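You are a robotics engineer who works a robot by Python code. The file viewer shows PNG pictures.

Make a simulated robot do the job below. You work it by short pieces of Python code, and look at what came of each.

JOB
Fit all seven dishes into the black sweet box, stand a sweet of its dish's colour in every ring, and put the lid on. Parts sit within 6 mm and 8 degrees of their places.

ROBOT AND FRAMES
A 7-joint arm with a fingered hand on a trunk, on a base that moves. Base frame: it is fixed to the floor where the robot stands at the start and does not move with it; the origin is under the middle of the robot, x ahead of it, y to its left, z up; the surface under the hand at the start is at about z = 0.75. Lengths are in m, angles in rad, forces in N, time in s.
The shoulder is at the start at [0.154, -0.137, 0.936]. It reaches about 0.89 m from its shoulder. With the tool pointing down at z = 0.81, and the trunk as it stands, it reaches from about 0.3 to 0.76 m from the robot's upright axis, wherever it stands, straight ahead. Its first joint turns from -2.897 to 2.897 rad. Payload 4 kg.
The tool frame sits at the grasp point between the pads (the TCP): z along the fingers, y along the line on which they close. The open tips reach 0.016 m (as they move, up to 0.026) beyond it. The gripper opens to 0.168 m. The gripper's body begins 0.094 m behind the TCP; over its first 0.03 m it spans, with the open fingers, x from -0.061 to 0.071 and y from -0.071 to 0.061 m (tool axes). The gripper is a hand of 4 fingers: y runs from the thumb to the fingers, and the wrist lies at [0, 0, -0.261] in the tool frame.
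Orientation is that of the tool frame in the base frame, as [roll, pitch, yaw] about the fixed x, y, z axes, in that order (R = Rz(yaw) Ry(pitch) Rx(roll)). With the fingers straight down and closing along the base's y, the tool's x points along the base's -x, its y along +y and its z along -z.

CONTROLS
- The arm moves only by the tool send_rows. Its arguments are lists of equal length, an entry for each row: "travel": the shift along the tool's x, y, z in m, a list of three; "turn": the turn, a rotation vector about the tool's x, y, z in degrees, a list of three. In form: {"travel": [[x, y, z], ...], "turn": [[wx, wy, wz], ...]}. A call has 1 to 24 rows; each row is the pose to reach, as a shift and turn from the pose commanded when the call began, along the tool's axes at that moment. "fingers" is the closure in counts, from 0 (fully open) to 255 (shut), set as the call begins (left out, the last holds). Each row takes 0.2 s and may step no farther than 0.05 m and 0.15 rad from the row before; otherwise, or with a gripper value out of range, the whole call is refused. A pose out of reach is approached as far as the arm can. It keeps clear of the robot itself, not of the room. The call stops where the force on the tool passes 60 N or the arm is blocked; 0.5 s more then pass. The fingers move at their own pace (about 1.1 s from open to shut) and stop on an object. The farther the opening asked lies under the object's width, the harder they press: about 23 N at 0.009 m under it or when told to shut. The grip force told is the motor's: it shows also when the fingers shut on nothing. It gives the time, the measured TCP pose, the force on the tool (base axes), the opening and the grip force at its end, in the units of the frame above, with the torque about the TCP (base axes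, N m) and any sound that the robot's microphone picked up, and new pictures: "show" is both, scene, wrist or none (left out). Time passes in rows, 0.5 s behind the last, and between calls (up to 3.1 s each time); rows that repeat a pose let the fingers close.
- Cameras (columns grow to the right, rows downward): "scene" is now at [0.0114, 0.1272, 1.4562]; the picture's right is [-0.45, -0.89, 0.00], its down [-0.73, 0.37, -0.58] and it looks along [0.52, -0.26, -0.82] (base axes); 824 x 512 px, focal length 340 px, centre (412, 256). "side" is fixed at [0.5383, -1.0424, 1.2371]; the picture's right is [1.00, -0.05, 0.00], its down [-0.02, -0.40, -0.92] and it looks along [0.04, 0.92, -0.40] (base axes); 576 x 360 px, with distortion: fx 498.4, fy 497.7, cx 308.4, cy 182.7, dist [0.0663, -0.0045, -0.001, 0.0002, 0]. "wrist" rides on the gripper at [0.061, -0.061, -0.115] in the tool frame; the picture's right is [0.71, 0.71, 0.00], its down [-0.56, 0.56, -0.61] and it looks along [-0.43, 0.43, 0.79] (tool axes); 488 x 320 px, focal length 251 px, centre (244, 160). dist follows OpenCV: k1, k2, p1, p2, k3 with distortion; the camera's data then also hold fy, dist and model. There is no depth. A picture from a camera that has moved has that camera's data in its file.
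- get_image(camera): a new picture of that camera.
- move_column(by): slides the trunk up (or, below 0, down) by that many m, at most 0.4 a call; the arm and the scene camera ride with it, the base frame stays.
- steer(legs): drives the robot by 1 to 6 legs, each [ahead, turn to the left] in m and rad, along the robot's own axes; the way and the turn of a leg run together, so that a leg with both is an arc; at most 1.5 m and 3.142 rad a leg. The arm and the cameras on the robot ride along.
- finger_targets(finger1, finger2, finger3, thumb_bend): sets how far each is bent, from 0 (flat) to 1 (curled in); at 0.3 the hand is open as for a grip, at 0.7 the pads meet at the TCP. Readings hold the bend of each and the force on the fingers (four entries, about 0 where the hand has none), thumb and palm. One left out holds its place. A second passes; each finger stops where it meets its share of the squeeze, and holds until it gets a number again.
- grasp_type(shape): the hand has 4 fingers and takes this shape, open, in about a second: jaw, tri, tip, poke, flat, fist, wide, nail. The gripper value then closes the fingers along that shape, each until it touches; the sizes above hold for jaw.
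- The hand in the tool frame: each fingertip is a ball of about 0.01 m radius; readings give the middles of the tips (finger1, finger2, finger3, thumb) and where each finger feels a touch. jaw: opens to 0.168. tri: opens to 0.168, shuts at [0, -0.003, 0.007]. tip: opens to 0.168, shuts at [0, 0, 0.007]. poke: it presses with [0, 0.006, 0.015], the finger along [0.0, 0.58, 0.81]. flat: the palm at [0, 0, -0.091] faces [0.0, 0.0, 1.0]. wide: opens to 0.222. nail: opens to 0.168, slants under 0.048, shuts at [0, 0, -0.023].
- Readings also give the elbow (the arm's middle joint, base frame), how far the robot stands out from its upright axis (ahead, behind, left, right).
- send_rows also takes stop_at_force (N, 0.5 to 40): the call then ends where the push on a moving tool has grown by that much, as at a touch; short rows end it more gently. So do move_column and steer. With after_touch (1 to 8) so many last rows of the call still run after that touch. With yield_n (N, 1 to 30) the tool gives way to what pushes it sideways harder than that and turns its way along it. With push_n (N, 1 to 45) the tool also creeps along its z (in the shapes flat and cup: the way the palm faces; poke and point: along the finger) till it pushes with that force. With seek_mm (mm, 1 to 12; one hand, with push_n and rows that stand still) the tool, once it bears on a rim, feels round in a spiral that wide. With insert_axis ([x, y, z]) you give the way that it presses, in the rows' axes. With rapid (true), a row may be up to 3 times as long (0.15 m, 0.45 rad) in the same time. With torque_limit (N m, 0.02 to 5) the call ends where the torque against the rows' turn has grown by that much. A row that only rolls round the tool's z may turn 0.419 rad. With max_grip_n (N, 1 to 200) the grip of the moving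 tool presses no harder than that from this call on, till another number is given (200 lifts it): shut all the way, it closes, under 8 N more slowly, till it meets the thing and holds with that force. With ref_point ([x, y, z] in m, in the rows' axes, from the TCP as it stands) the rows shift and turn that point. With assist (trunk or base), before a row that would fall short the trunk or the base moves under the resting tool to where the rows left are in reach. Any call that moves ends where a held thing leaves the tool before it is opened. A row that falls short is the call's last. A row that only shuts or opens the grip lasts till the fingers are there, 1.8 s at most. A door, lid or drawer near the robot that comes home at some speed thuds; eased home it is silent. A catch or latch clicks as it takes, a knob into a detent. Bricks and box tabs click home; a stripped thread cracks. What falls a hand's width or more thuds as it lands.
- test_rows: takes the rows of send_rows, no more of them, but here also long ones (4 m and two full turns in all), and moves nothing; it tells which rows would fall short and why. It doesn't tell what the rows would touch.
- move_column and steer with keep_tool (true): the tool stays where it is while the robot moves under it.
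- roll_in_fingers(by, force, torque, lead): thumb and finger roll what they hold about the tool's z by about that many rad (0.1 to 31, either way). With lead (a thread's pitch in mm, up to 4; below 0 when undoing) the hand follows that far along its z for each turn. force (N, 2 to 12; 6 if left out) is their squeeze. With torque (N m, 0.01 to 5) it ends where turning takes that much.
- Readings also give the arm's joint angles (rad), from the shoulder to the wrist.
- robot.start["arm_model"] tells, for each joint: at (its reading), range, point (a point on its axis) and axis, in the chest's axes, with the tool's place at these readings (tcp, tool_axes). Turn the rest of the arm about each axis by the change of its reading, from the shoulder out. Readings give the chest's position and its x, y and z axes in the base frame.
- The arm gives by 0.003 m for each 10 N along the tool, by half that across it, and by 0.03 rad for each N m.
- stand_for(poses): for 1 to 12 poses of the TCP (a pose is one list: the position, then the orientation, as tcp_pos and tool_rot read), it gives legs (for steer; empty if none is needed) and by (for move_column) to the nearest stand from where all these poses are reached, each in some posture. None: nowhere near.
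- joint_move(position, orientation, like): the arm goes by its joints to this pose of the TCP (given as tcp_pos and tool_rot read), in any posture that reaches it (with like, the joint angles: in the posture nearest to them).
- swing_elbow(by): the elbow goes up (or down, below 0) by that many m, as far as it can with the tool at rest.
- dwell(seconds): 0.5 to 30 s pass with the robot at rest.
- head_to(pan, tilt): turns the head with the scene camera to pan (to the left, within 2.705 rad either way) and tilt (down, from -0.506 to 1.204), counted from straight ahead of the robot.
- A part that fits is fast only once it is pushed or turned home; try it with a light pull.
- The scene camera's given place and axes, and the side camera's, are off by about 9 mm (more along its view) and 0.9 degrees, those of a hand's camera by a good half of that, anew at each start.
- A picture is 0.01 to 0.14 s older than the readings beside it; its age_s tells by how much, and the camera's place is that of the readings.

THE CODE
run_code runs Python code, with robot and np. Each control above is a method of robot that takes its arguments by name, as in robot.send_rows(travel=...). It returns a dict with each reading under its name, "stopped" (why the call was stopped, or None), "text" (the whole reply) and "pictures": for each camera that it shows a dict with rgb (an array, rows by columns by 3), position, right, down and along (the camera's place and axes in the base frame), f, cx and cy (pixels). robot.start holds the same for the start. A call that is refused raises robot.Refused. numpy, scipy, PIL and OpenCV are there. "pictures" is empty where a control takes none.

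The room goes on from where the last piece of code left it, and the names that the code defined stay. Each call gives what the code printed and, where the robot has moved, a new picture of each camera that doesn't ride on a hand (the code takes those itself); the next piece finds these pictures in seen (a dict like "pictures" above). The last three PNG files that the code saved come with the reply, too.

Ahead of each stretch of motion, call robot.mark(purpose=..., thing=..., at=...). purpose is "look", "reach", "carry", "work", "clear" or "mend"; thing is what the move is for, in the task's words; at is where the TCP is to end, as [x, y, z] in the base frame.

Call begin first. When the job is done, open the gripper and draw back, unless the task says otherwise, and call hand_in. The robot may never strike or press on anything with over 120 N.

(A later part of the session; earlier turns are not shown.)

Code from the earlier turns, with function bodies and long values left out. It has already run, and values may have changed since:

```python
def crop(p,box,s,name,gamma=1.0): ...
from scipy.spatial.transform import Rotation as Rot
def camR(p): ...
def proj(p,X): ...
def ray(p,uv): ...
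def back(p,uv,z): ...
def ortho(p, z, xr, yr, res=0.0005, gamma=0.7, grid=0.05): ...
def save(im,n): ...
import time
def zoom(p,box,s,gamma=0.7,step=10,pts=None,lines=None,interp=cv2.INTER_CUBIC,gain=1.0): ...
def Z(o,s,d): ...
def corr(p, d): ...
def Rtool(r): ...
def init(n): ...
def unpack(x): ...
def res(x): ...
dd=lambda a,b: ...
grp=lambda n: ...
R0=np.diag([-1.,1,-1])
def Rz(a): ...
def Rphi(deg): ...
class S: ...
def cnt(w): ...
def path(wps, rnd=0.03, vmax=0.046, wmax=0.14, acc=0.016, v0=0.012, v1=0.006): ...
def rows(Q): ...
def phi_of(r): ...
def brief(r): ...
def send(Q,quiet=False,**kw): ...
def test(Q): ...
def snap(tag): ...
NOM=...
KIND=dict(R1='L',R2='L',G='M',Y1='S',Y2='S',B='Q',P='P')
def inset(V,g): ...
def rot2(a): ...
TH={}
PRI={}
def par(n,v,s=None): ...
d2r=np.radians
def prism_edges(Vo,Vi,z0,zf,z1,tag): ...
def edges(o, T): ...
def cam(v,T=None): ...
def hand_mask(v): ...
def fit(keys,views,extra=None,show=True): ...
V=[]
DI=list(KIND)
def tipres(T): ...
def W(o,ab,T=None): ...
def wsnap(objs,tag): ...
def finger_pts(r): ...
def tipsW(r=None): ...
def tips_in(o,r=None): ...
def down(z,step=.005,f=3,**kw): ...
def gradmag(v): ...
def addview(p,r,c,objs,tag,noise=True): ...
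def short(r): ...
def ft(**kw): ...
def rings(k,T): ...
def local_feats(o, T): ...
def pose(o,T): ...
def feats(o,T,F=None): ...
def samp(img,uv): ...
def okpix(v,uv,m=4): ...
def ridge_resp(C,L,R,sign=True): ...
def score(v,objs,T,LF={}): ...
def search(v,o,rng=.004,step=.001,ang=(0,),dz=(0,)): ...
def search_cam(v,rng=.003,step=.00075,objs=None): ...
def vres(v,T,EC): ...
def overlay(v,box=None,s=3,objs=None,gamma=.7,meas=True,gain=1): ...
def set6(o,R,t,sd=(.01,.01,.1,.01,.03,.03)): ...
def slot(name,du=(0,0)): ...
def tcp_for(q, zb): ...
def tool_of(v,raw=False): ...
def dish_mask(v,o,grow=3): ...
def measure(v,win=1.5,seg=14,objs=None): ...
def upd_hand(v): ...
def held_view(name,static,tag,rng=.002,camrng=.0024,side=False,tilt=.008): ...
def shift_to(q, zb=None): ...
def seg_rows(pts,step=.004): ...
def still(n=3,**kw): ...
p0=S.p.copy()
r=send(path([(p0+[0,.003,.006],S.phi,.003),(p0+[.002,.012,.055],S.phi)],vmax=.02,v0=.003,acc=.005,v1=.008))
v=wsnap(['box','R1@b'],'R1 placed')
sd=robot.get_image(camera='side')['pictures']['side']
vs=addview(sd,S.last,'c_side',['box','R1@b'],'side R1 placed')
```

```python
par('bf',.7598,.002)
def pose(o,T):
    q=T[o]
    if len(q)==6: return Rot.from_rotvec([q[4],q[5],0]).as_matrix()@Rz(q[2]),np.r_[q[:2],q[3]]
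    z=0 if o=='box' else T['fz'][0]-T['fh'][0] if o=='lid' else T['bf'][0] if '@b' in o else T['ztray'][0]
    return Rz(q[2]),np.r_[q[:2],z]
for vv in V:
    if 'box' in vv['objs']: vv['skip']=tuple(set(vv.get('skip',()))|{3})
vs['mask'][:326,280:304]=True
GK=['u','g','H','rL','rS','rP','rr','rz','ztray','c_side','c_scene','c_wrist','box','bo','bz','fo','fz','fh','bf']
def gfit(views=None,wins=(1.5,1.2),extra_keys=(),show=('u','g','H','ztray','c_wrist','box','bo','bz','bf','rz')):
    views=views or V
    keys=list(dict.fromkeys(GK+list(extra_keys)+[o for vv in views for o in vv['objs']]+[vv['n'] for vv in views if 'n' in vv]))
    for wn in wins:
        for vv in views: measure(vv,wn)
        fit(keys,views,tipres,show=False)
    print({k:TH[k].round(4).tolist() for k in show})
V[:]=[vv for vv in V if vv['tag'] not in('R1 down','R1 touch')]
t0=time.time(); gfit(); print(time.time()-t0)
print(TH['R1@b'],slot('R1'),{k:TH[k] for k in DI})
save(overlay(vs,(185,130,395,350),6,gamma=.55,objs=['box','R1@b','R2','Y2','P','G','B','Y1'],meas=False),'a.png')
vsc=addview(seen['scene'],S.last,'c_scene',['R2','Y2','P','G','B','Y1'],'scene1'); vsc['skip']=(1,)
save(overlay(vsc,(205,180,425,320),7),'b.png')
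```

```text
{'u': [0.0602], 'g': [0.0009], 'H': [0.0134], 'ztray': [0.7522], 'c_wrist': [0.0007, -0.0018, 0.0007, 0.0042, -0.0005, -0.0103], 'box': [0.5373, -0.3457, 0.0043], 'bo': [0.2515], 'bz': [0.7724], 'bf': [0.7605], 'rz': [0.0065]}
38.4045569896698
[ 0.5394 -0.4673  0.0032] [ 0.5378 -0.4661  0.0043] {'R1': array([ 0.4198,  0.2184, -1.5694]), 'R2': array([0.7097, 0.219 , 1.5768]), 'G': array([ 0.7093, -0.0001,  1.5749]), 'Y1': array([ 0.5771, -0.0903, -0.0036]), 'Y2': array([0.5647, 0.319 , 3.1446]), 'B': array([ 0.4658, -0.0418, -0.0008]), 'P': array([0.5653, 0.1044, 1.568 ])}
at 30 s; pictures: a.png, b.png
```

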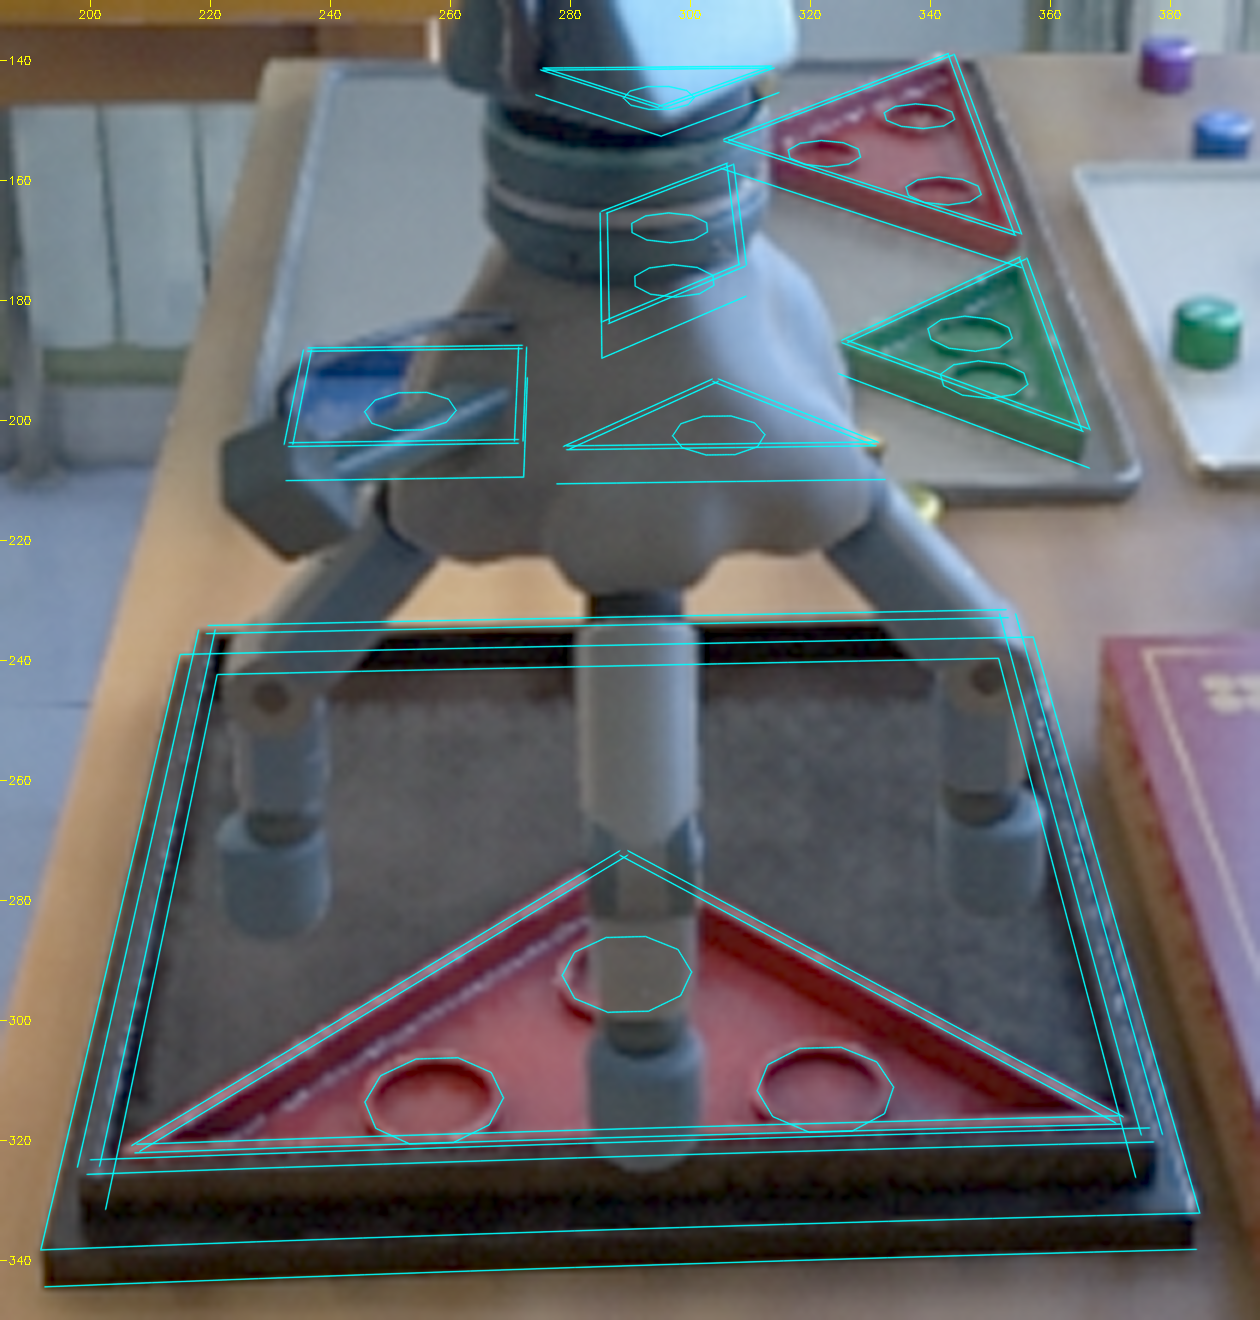

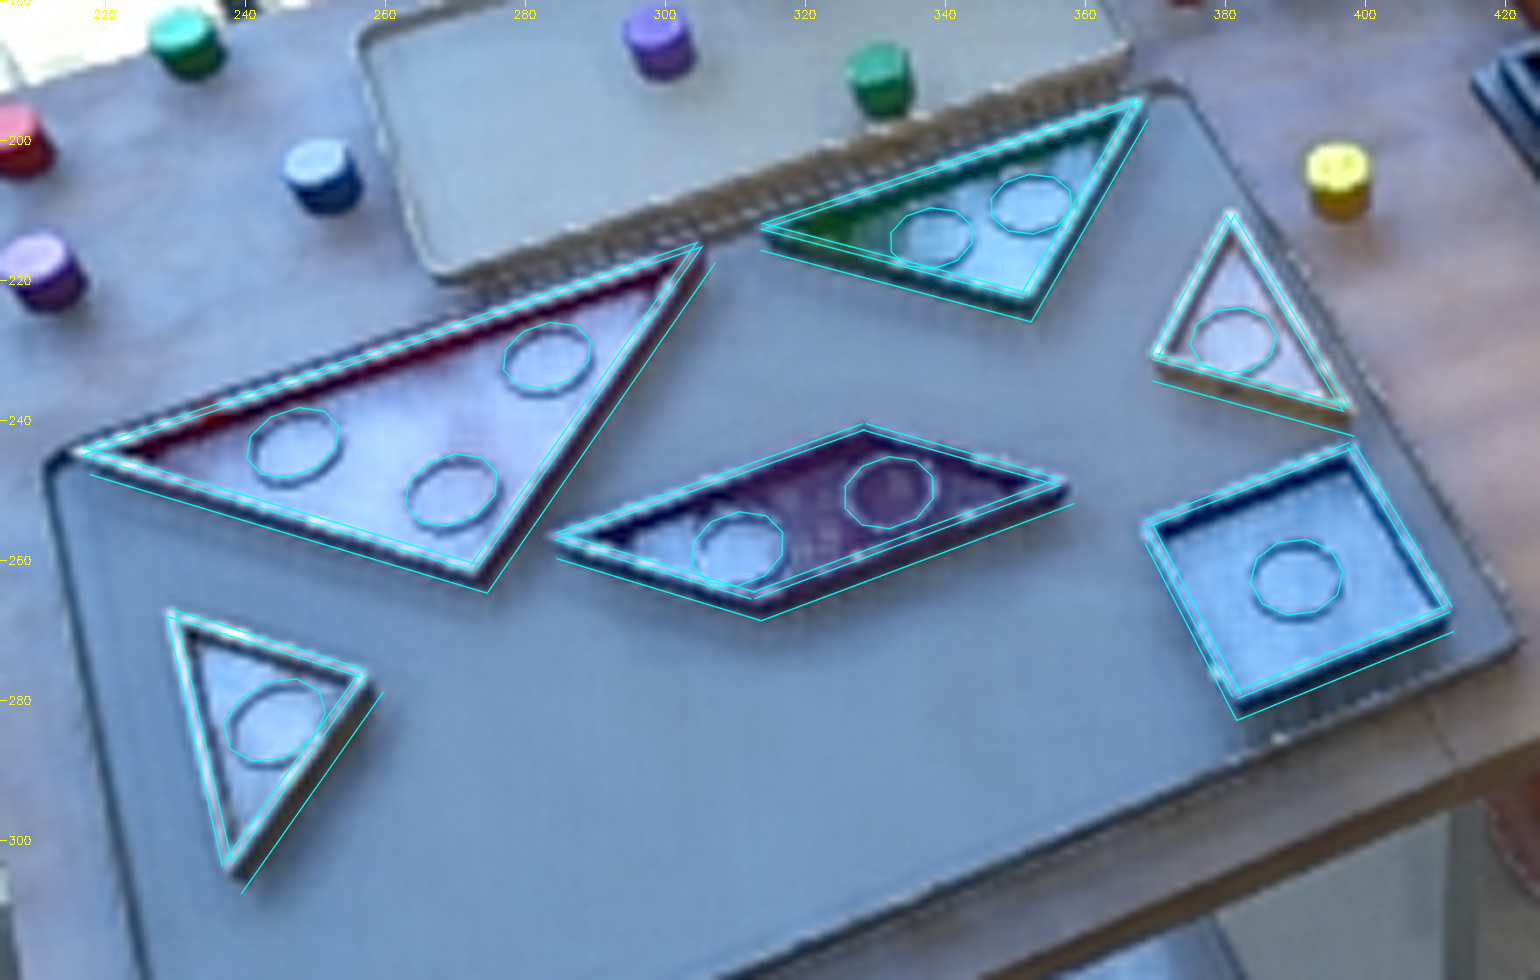

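```python
par('lid',[.8150,-.3880,.0045],(.005,.005,.02)); par('lo',.2625,.004); par('lH',.034,.003)
vp=[vv for vv in V if vv['tag']=='R1 placed'][0]
vside=[vv for vv in V if vv['tag']=='side0'][0]; vscn=[vv for vv in V if vv['tag']=='scene1'][0]
vscn['mask'][:,478:]=True
for vv in (vp,vside,vscn): vv['objs'].append('lid')
for wn in (3,2,1.5):
    for vv in (vp,vside,vscn): measure(vv,wn,objs=['lid'])
    fit(['lid','lo','lH'],[vp,vside,vscn],show=wn==1.5)
print('table',TH['fz']-TH['fh'],'lid top',TH['fz']-TH['fh']+TH['lH'])
save(overlay(vside,(355,220,576,360),6,objs=['lid']),'a.png'); save(overlay(vp,(90,130,300,320),5,objs=['lid']),'b.png'); save(overlay(vscn,(375,100,515,195),9,objs=['lid']),'c.png')
g=W('R2',[0,.0145])
robot.mark(purpose='reach',thing='far large red dish',at=[g[0],g[1],0.774])
r=robot.grasp_type(shape='tip'); S.last=r; brief(r); short(r)
```

```text
rms 0.664 n 329
  lid [ 0.8148 -0.3852  0.0071] sd [0.0003 0.0004 0.0022]
  lo [0.262] sd [0.0004]
  lH [0.0362] sd [0.0003]
table [0.7473] lid top [0.7835]
t 30.7 stop None tcp [0.5403, -0.4458, 0.8382] err mm [-0.7 -1.8 -0.8] phi 0.38/0.26 tilt [0.29 0.15] F [0.0, -0.4, 0.3] w 0.1675 gf 0.0 ff [0.0, 0.1, 0.1, 0.0, 0.1, 0.0]
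  tips [[0.1222, -0.0007, -0.0104], [-0.0001, 0.0928, 0.0071], [-0.123, -0.0002, -0.0117], [0.0004, -0.0927, 0.0074]] bend [0.07, 0.3, 0.06, 0.3] touch None M [-0.01, -0.02, -0.02] meanF None
at 31 s; pictures: scene, side, a.png, b.png, c.png
```

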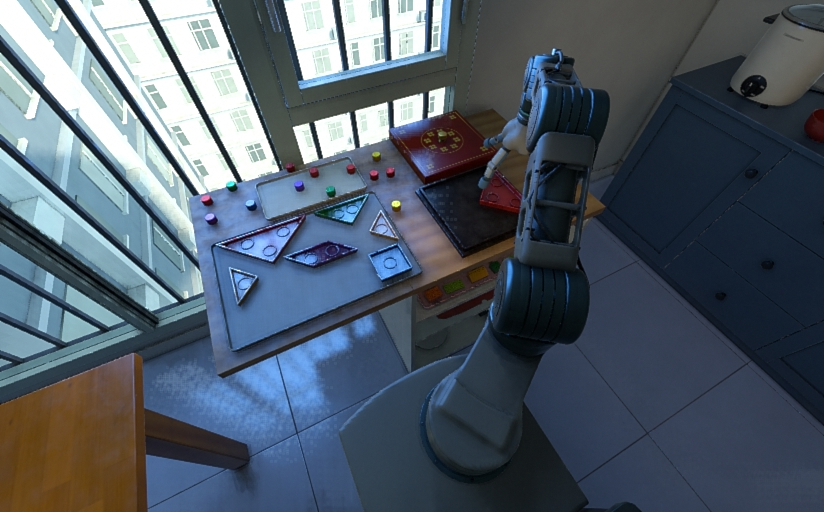

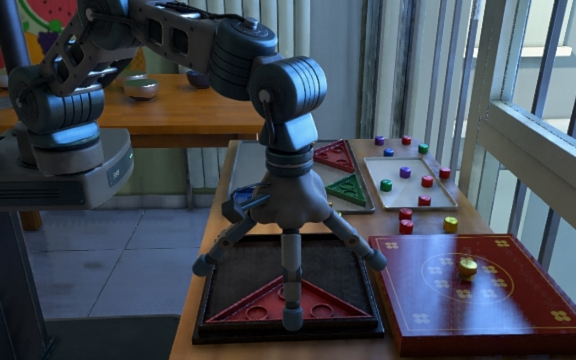

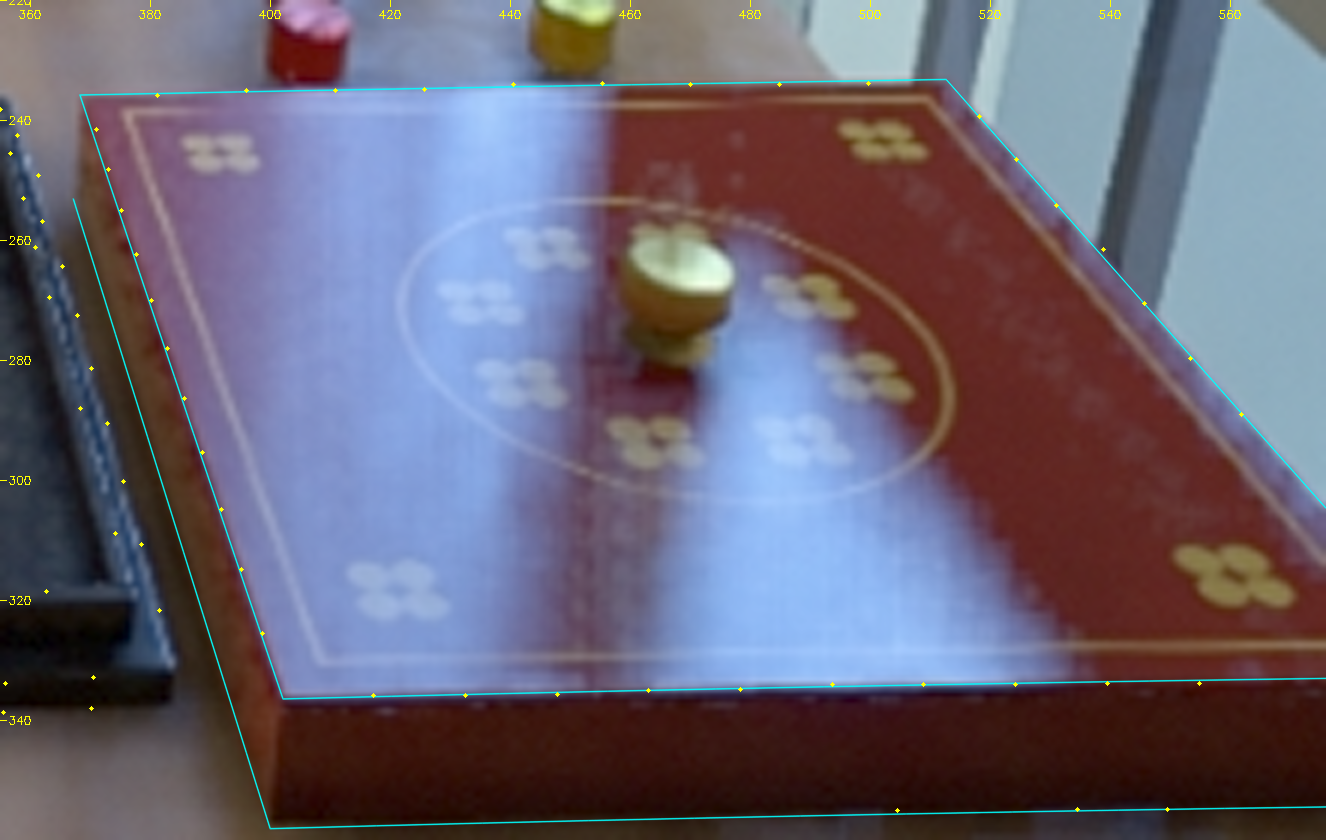

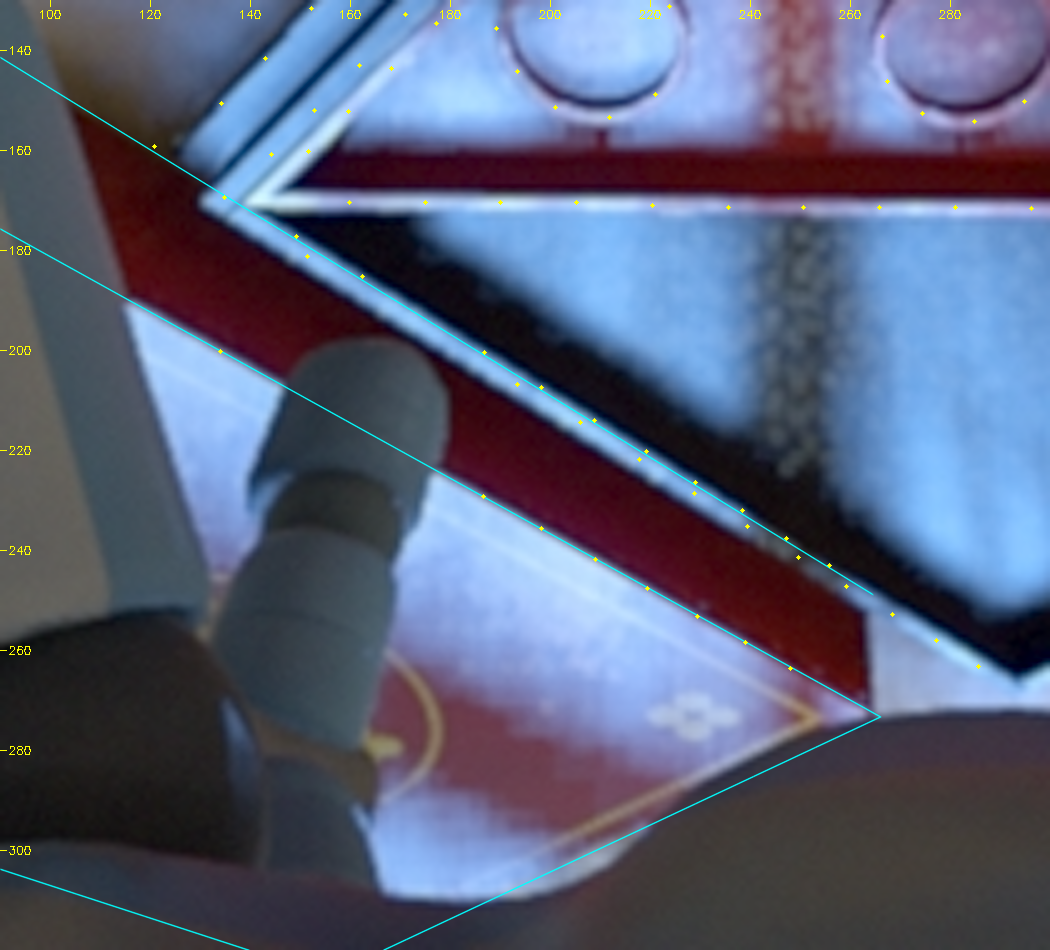

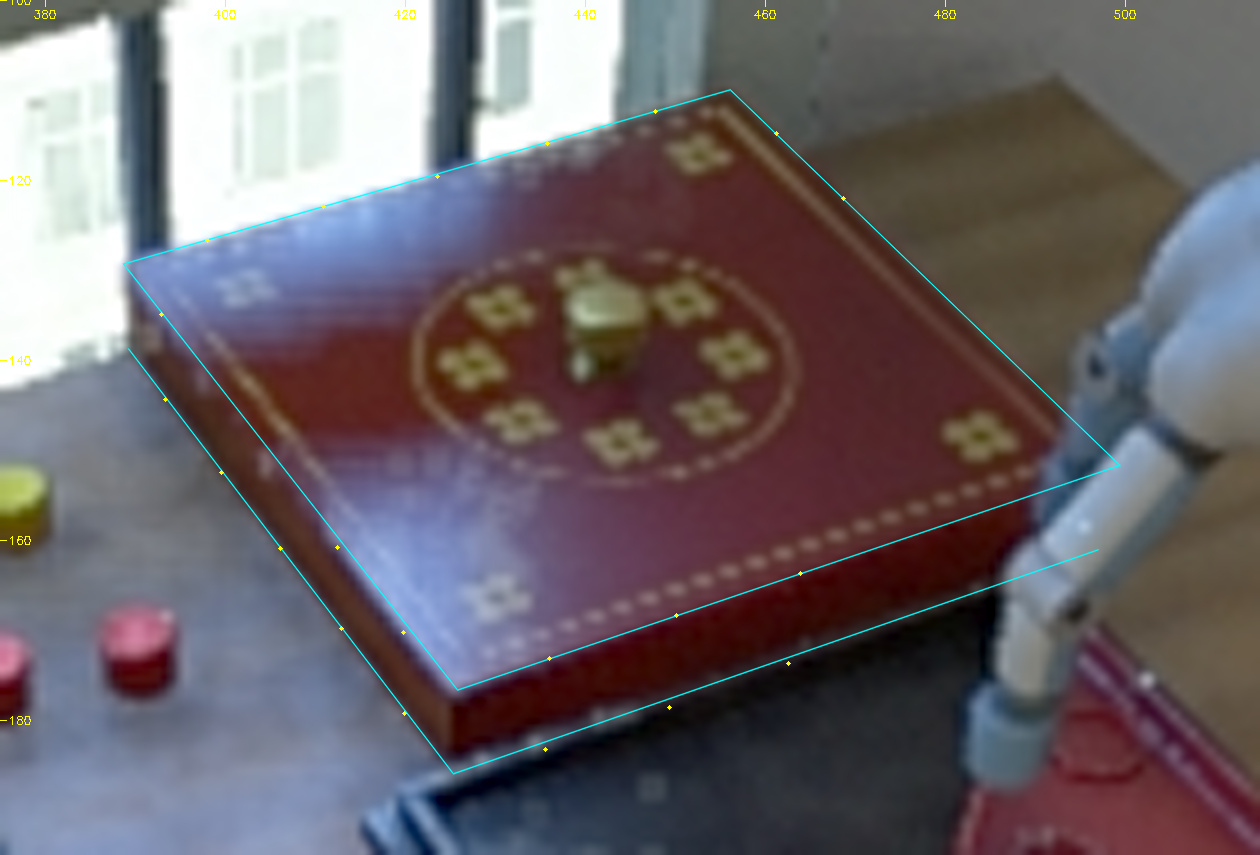

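```python
def look_static(objs,target,tag,rng=.003):
    # picture with the hand empty: refine the target's pose, as seen from this very hand pose
    v=wsnap(objs,tag); PRI[v['n']]=(np.zeros(6),np.array([.0009]*3+[.0015]*3))
    print('cam',search_cam(v,rng,rng/4))
    PRI[target]=(TH[target].copy(),np.array([.001,.001,.01]))
    for wn in (2,1.2): measure(v,wn); fit([v['n'],target],[v],show=False)
    Rt,tt=tool_of(v); R,t=pose(target,TH); tl=(tt+np.array(S.last['fingertips'])@Rt.T-t)@R
    print(target,TH[target],'tool-cmd mm',((tt-S.p)*1000).round(1),'raw',((tool_of(v,True)[1]-S.p)*1000).round(1),'n',{k:len(a[0]) for k,a in v['A'].items()}); print('tips in dish',tl.round(4).tolist())
    v['tl']=tl; return v
g=W('R2',[0,.0155]); ph=np.degrees(TH['R2'][2])-90
Q=path([([g[0],g[1]-.01,.835],ph,.05),([g[0],g[1],.790],ph)]); print(len(Q)); test(Q)
r=send(Q,fingers=46); short(r)
v=look_static(['R2'],'R2','R2 pre')
save(overlay(v),'a.png')
```

```text
19
every row is in reach
fingertips at the last pose, as now bent (base frame): [[0.568, 0.217, 0.801], [0.689, 0.312, 0.783], [0.813, 0.22, 0.802], [0.691, 0.126, 0.783]]
t 35.0 stop None tcp [0.6884, 0.2181, 0.7897] err mm [-5.8 -0.8 -0.3] phi 0.84/0.34 tilt [-0.06 -0.03] F [0.5, -0.2, 0.5] w 0.1373 gf 0.0 ff [0.0, 0.0, 0.1, 0.1, 0.0, 0.0]
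  tips [[0.1238, -0.0003, -0.013], [-0.0002, 0.0782, 0.0053], [-0.1239, 0.0004, -0.013], [0.0003, -0.0781, 0.0062]] bend [0.05, 0.37, 0.04, 0.37] touch None M [0.01, 0.01, -0.01] meanF None
cam (np.float64(7.98), array([-0.003 , -0.0023]))
R2 [0.711  0.2196 1.5734] tool-cmd mm [-7.5 -0.5  0.1] raw [-6.3  0.   1.4] n {'R2': 60}
tips in dish [[-0.0025, 0.1481, 0.0509], [0.0771, 0.0248, 0.0324], [0.0005, -0.0996, 0.0508], [-0.0792, 0.0239, 0.0318]]
at 35 s; pictures: scene, side, a.png
```

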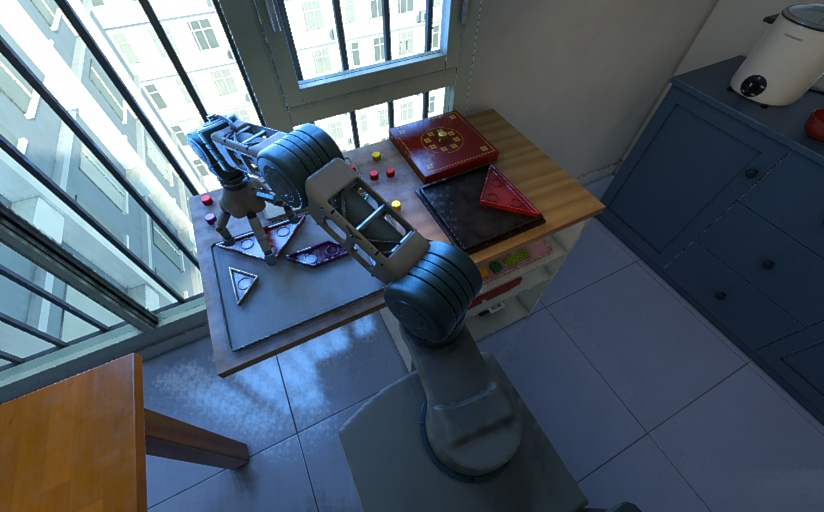

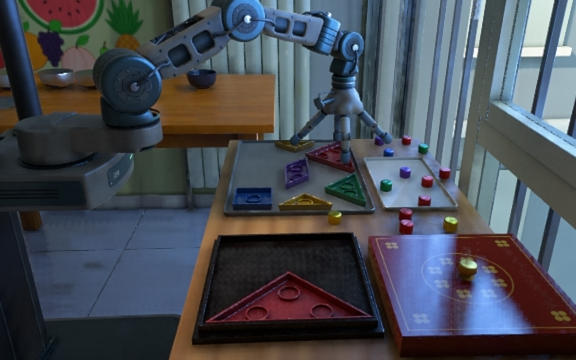

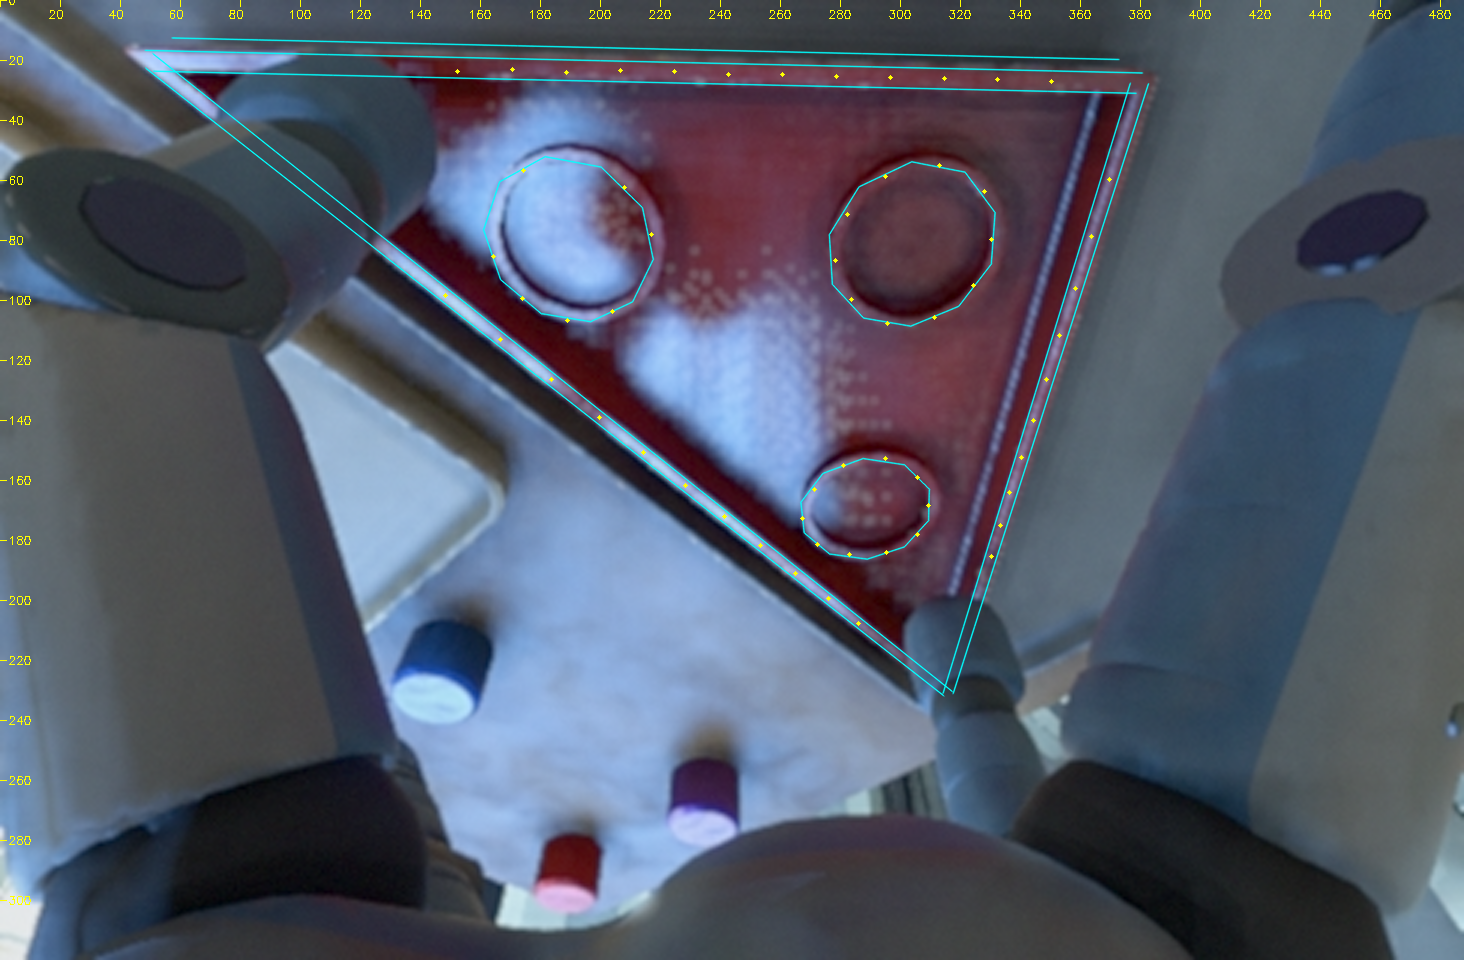

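```python
import re, ast
def tips_at(tr):
    t=robot.test_rows(travel=[tr],turn=[[0,0,0]])['text']
    return np.array(ast.literal_eval(re.search(r'\(base frame\): (\[\[.*\]\])',t).group(1)))
def sync(verbose=True):
    ax=[]
    for e in np.eye(3)[:2]:
        a=tips_at((e*1.5).tolist()); b=tips_at((-e*1.5).tolist()); ax.append((a-b).mean(0)/3)
    M=np.array([ax[0],ax[1],np.cross(ax[0],ax[1])]).T; u_,s_,vt=np.linalg.svd(M); M=u_@vt
    p=(tips_at([0,0,0])-np.array(S.last['fingertips'])@M.T).mean(0)
    N=M@R0.T; a=np.degrees(np.arctan2(N[1,0],N[0,0])); a+=360*round((S.phi-a)/360)
    if verbose: print('sync dp mm',((p-S.p)*1000).round(1),'dphi',round(a-S.phi,2),'tilt',np.degrees(M[:2,2]).round(2),'sv',s_.round(4))
    S.p=p; S.phi=float(a); S.R=M
print(robot.test_rows(travel=[[1.5,0,0]],turn=[[0,0,0]])['text'])
sync(); print(S.p,S.phi)
```

```text
would fall short: row 1 (row 1: the arm would meet the robot's body; short by 1.005 m and 0.0 rad; no clear posture reaches the last pose from here; it does with the base -0.3 m ahead and 0.0 to the left; with assist the robot looks for a place from which the rows are in reach)
fingertips at the last pose, as now bent (base frame): [[-0.934, 0.201, 0.803], [-0.811, 0.28, 0.784], [-0.686, 0.204, 0.803], [-0.809, 0.124, 0.783]]
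sync dp mm [-4.4 -0.2 -0.4] dphi 0.29 tilt [0. 0.] sv [1.0001 0.9999 0.9998]
[0.6898 0.2187 0.7896] 0.6279196035211466
at 35 s; pictures: scene, side
```

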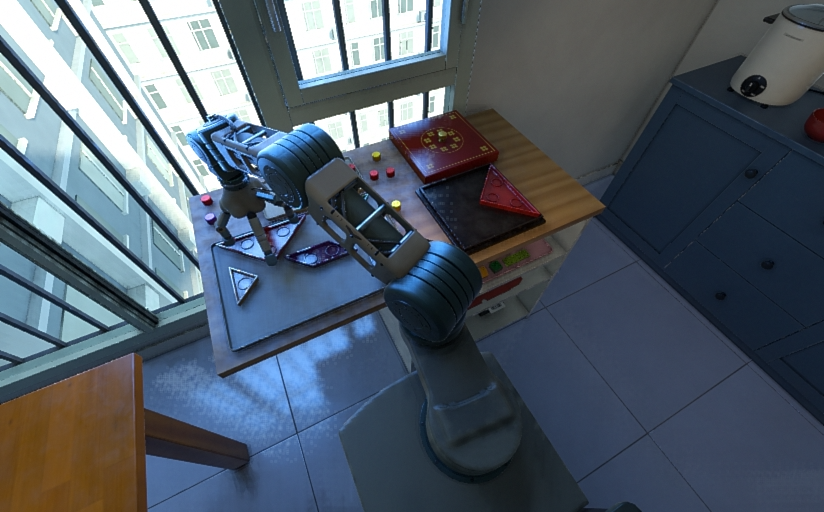

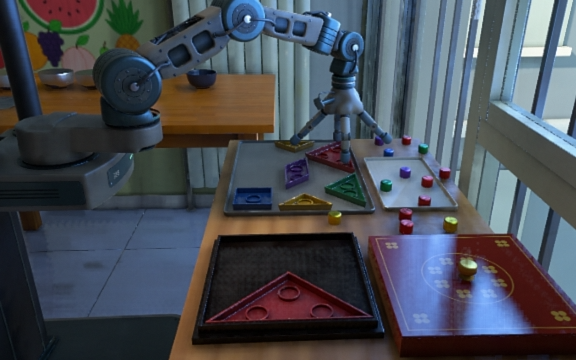

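```python
def send(Q,quiet=False,**kw):
    Q=np.array(Q); r=None
    for i in range(0,len(Q),24):
        q=Q[i:i+24]; tr,tu=rows(q)
        r=robot.send_rows(travel=tr,turn=tu,**kw); S.last=r
        S.p=q[-1,:3].copy(); S.phi=float(np.degrees(q[-1,3])); S.R=Rphi(S.phi)
        if r['stopped'] or 'push_n' in kw: sync(False); break
    S.log.append((S.p.copy(),S.phi,{k:v for k,v in r.items() if k!='pictures'}))
    if not quiet: brief(r)
    return r
def brief(r):
    print('t',r['clock'],'stop',(r['stopped'] or '')[:60],'tcp',r['tcp_pos'],'err mm',np.round((np.array(r['tcp_pos'])-S.p)*1000,1),'phi %.2f/%.2f'%(phi_of(r),S.phi),'F',r['force'],'w',r['gripper_width'],'ff',r['finger forces'][:4])
def centre_on(v,o,want_mid,want_ang=0):
    # shift and turn that put the middle of finger 2 and thumb at want_mid (dish frame), their line at want_ang (deg, mod 180)
    a,b=v['tl'][1,:2],v['tl'][3,:2]; mid=(a+b)/2; an=np.degrees(np.arctan2(*(a-b)[::-1]))
    da=(want_ang-an+90)%180-90; d=rot2(TH[o][2])@(np.array(want_mid)-mid)
    print('shift mm',(d*1000).round(1),'deg',round(da,2)); return np.r_[d,0],da
d,da=centre_on(v,'R2',[0,.0155])
p0=S.p+d; ph=S.phi+da
r=send(seg_rows([(p0+[0,0,-.002],ph),(np.r_[p0[:2],.766],ph)],.004),stop_at_force=3); short(r)
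if r['tcp_pos'][2]<.7755:
    r=ft(finger2=.25,thumb_bend=.25,finger3=0.0)
```

```text
shift mm [8.8 1.1] deg -0.35
t 37.3 stop stopped in row 9: the force on the tool changed by as much a tcp [0.6981, 0.2196, 0.7739] err mm [-0.1 -0.   0.1] phi 0.26/0.27 F [-0.4, -0.2, 1.5] w 0.1372 ff [0.1, 0.3, 0.1, 0.1]
  tips [[0.1238, -0.0003, -0.013], [-0.0002, 0.0782, 0.0053], [-0.1239, 0.0004, -0.013], [0.0001, -0.0789, 0.0069]] bend [0.05, 0.37, 0.04, 0.37] touch [None, None, None, [-0.0007, -0.079, 0.0146]] M [-0.02, 0.01, -0.01] meanF None
t 38.6 stop  tcp [0.6979, 0.2203, 0.7744] err mm [-0.3  0.7  0.6] phi 0.26/0.27 F [-0.6, 0.2, 2.8] w 0.1431 ff [0.0, 11.4, 0.0, 0.0]
  tips [[0.1238, -0.0003, -0.013], [0.0004, 0.0804, 0.0082], [-0.1296, -0.0006, -0.017], [0.0, -0.0967, 0.0053]] bend [0.05, 0.36, 0.0, 0.27] touch [None, [0.0008, 0.0848, 0.0087], None, [-0.0008, -0.101, 0.0078]] M [0.38, -0.05, 0.05] meanF [0.04, 0.24, 2.19]
at 39 s; pictures: scene, side
```

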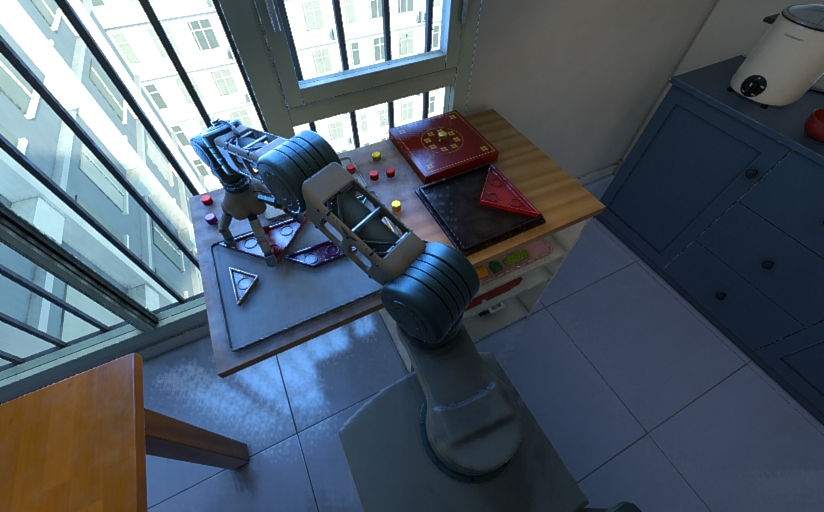

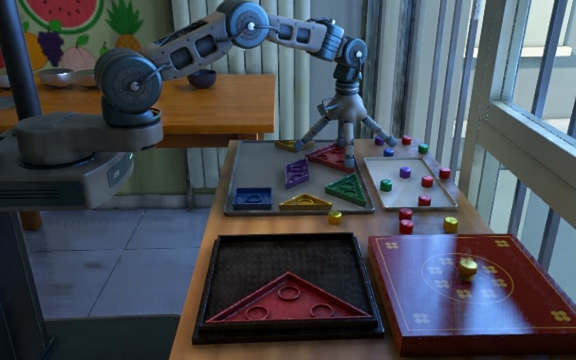

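```python
def brief(r):
    f=r['finger forces']; print('t',r['clock'],'stop',(r['stopped'] or '')[:60],'tcp',r['tcp_pos'],'err mm',np.round((np.array(r['tcp_pos'])-S.p)*1000,1),'phi %.2f/%.2f'%(phi_of(r),S.phi),'F',r['force'],'w',r['gripper_width'],'ff',f[:3]+f[4:5])
def hand_guess(name,mid,ang=0,z=.0245):
    # dish pose in the tool frame from the two tips; ang: direction of the tips' line in the dish frame, from thumb to finger 2
    t=np.array(S.last['fingertips']); m=(t[1]+t[3])/2
    S.hR=R0.T@Rz(d2r(90-ang)); S.ht=np.r_[m[:2],z]-S.hR@np.r_[mid,0]
robot.mark(purpose='carry',thing='far large red dish',at=[.645,-.337,.784])
r=send(path([(S.p+[-.003,0,.028],S.phi)],vmax=.012,v0=.003,acc=.003,v1=.006)); short(r)
hand_guess('R2',[0,.0125],0)
v=held_view('R2',[],'R2 lifted',rng=.003,tilt=.03)
save(overlay(v),'a.png')
sd=robot.get_image(camera='side')['pictures']['side']
save(zoom(sd,(285,100,405,190),11,.7),'b.png')
```

```text
t 40.1 stop  tcp [0.6946, 0.2209, 0.8012] err mm [-0.6  1.3 -0.6] phi 0.32/0.27 F [-0.5, 0.5, -2.0] w 0.1445 ff [0.0, 12.8, 0.0, 15.4]
  tips [[0.1238, -0.0003, -0.013], [0.0001, 0.0784, 0.0087], [-0.1296, -0.0006, -0.017], [-0.0002, -0.0994, 0.0037]] bend [0.05, 0.37, 0.0, 0.25] touch [None, [0.0015, 0.0834, 0.0076], None, [0.0011, -0.105, 0.0074]] M [0.03, -0.05, 0.02] meanF None
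held (np.float64(6.25), array([ 0.    , -0.001 ,  0.0175,  0.002 ,  0.    ,  0.    ]))
dish [0.7071 0.2087 0.7811] yaw,tilt [90.22 -1.7  -1.42] in hand [-0.0122 -0.0119  0.0213] tool-cmd mm [-0.4  1.   0.5] raw [-0.4  1.   0.7] n {'R2@h4': 50}
at 40 s; pictures: scene, side, a.png, b.png
```

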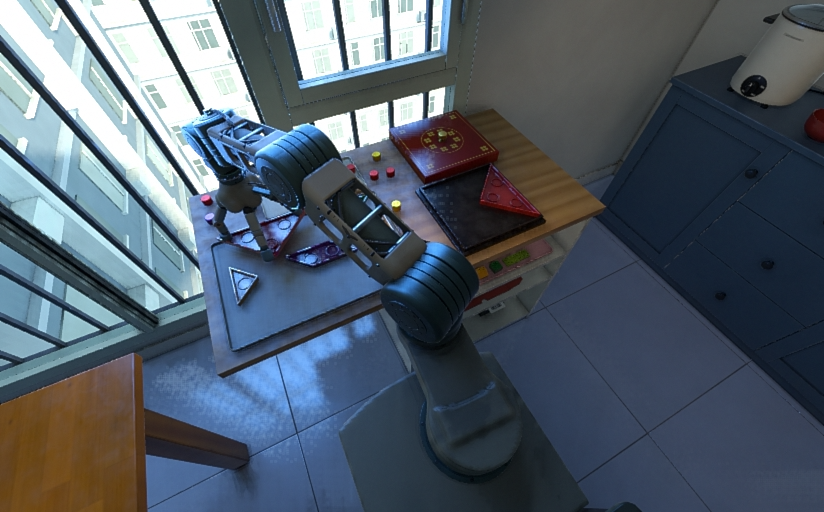

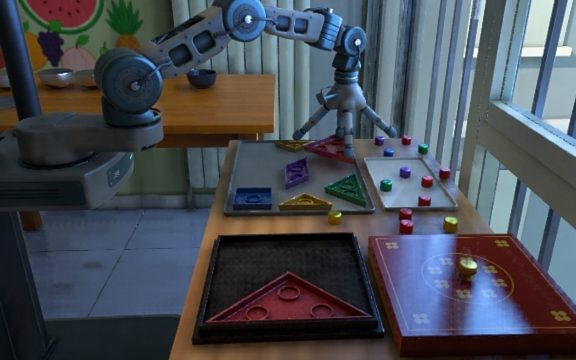

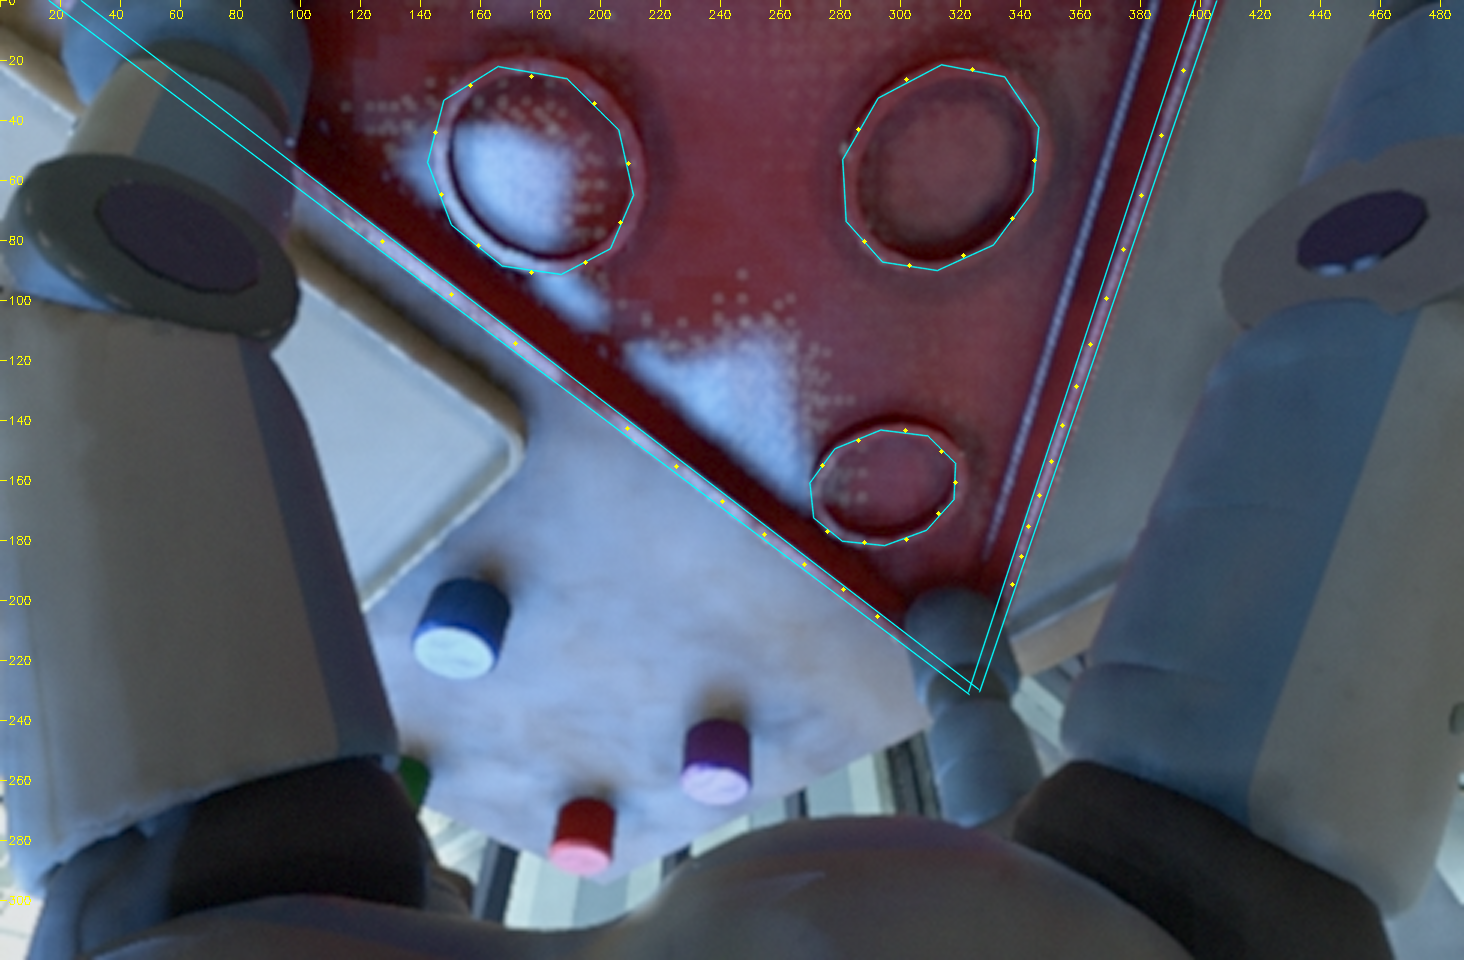

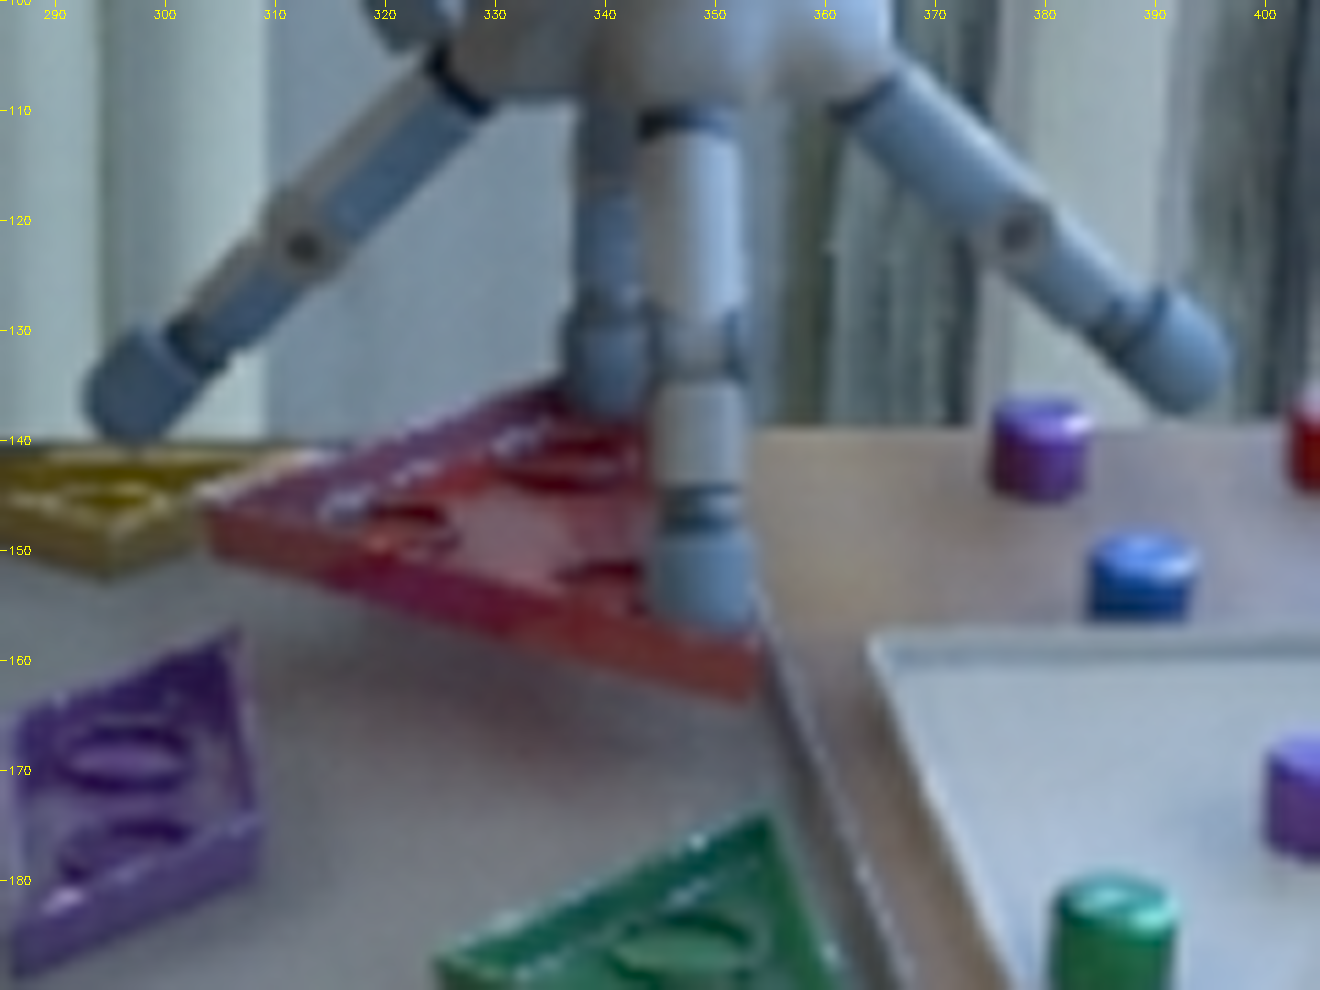

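```python
from scipy.optimize import minimize
PL=['R1']
def outer(name,q):
    Vv=inset(NOM[KIND[name]]*TH['u'],TH['g'][0]); out=[]
    for i in range(len(Vv)):   # tips are a little blunt
        a,b,c_=Vv[i-1],Vv[i],Vv[(i+1)%len(Vv)]; d1=(a-b)/np.linalg.norm(a-b); d2=(c_-b)/np.linalg.norm(c_-b)
        k=.0008 if d1@d2>.5 else .0001; out+=[b+k*d1,b+k*d2]
    return np.array(out)@rot2(q[2]).T+q[:2]
def sep(A,B):
    best=-1
    for P_,Q_ in((A,B),(B,A)):
        d=np.roll(P_,-1,0)-P_; n=np.stack([d[:,1],-d[:,0]],1); n/=np.linalg.norm(n,axis=1)[:,None]
        best=max(best,((Q_@n.T).min(0)-(P_*n).sum(1)).max())
    return best
def gaps(name,q,others=None):
    A=outer(name,q); b=TH['box']; L=(A-b[:2])@rot2(b[2]); h=TH['bo'][0]/2-TH['bt'][0]
    G={'far':h-L[:,0].max(),'near':h+L[:,0].min(),'left':h-L[:,1].max(),'right':h+L[:,1].min()}
    for o in (PL if others is None else others):
        if o!=name: G[o]=sep(A,outer(o,TH[o+'@b']))
    return G
def pg(name,q): print('gaps mm',{k:round(x*1000,1) for k,x in gaps(name,q).items() if x<.012})
def entry(name,cap=.004):
    q0=slot(name); f=lambda x: np.log(np.exp(-np.minimum(list(gaps(name,q0+x*[.001,.001,.01]).values()),cap+.002)*1500).sum())/1.5+.004*(x[:2]@x[:2])+.3*x[2]**2
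    s=minimize(f,np.zeros(3),method='Nelder-Mead',options=dict(initial_simplex=np.vstack([np.zeros(3),np.eye(3)])))
    q=q0+s.x*[.001,.001,.01]; print('entry offset',s.x.round(2)); pg(name,q); return q
qe=entry('R2'); S.want=0
tp,ph=tcp_for(qe,.7835); print(tp,ph)
Q=path([(np.r_[S.p[:2]+[-.01,-.02],.835],S.phi,.03),([tp[0],tp[1]+.02,.835],ph,.04),(tp,ph)]); print(len(Q))
r=send(Q); short(r)
v=held_view('R2',['box','R1@b'],'R2 over',rng=.003,tilt=.02)
pg('R2',S.cur[:3]); print(S.cur[:3]-qe)
save(overlay(v,gamma=.5),'a.png')
sd=robot.get_image(camera='side')['pictures']['side']
vs=addview(sd,S.last,'c_side',[v['held']],'side'); V.pop()
save(overlay(vs,(250,200,420,345),8,gamma=.55),'b.png')
```

```text
entry offset [-0.68  1.12 -0.  ]
gaps mm {'far': np.float64(1.9), 'left': np.float64(1.9), 'right': np.float64(4.2), 'R1': np.float64(1.7)}
[ 0.6447 -0.3322  0.8048] 0.2131377637660217
16
t 43.7 stop  tcp [0.6451, -0.3308, 0.8057] err mm [0.4 1.4 0.9] phi 0.02/0.21 F [0.3, 0.2, -1.3] w 0.1449 ff [0.0, 12.7, 0.0, 16.1]
  tips [[0.1238, -0.0003, -0.013], [0.0002, 0.0774, 0.0088], [-0.1296, -0.0006, -0.017], [-0.0009, -0.1003, 0.0038]] bend [0.05, 0.37, 0.0, 0.25] touch [None, [0.0005, 0.0826, 0.0082], None, [0.0003, -0.1046, 0.0064]] M [0.04, -0.07, -0.01] meanF None
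cam (np.float64(3.81), array([0.0018, 0.0018]))
held (np.float64(8.67), array([0., 0., 0., 0., 0., 0.]))
dish [ 0.6556 -0.3433  0.7849] yaw,tilt [89.65 -2.22 -2.65] in hand [-0.0119 -0.0124  0.02  ] tool-cmd mm [-1.   1.3  0.2] raw [-1.   0.8 -0.2] n {'box': 1, 'R2@h5': 50}
gaps mm {'far': np.float64(2.1), 'left': np.float64(1.1), 'right': np.float64(5.0), 'R1': np.float64(0.6)}
[-0.0014  0.0008 -0.0104]
at 44 s; pictures: scene, side, a.png, b.png
```

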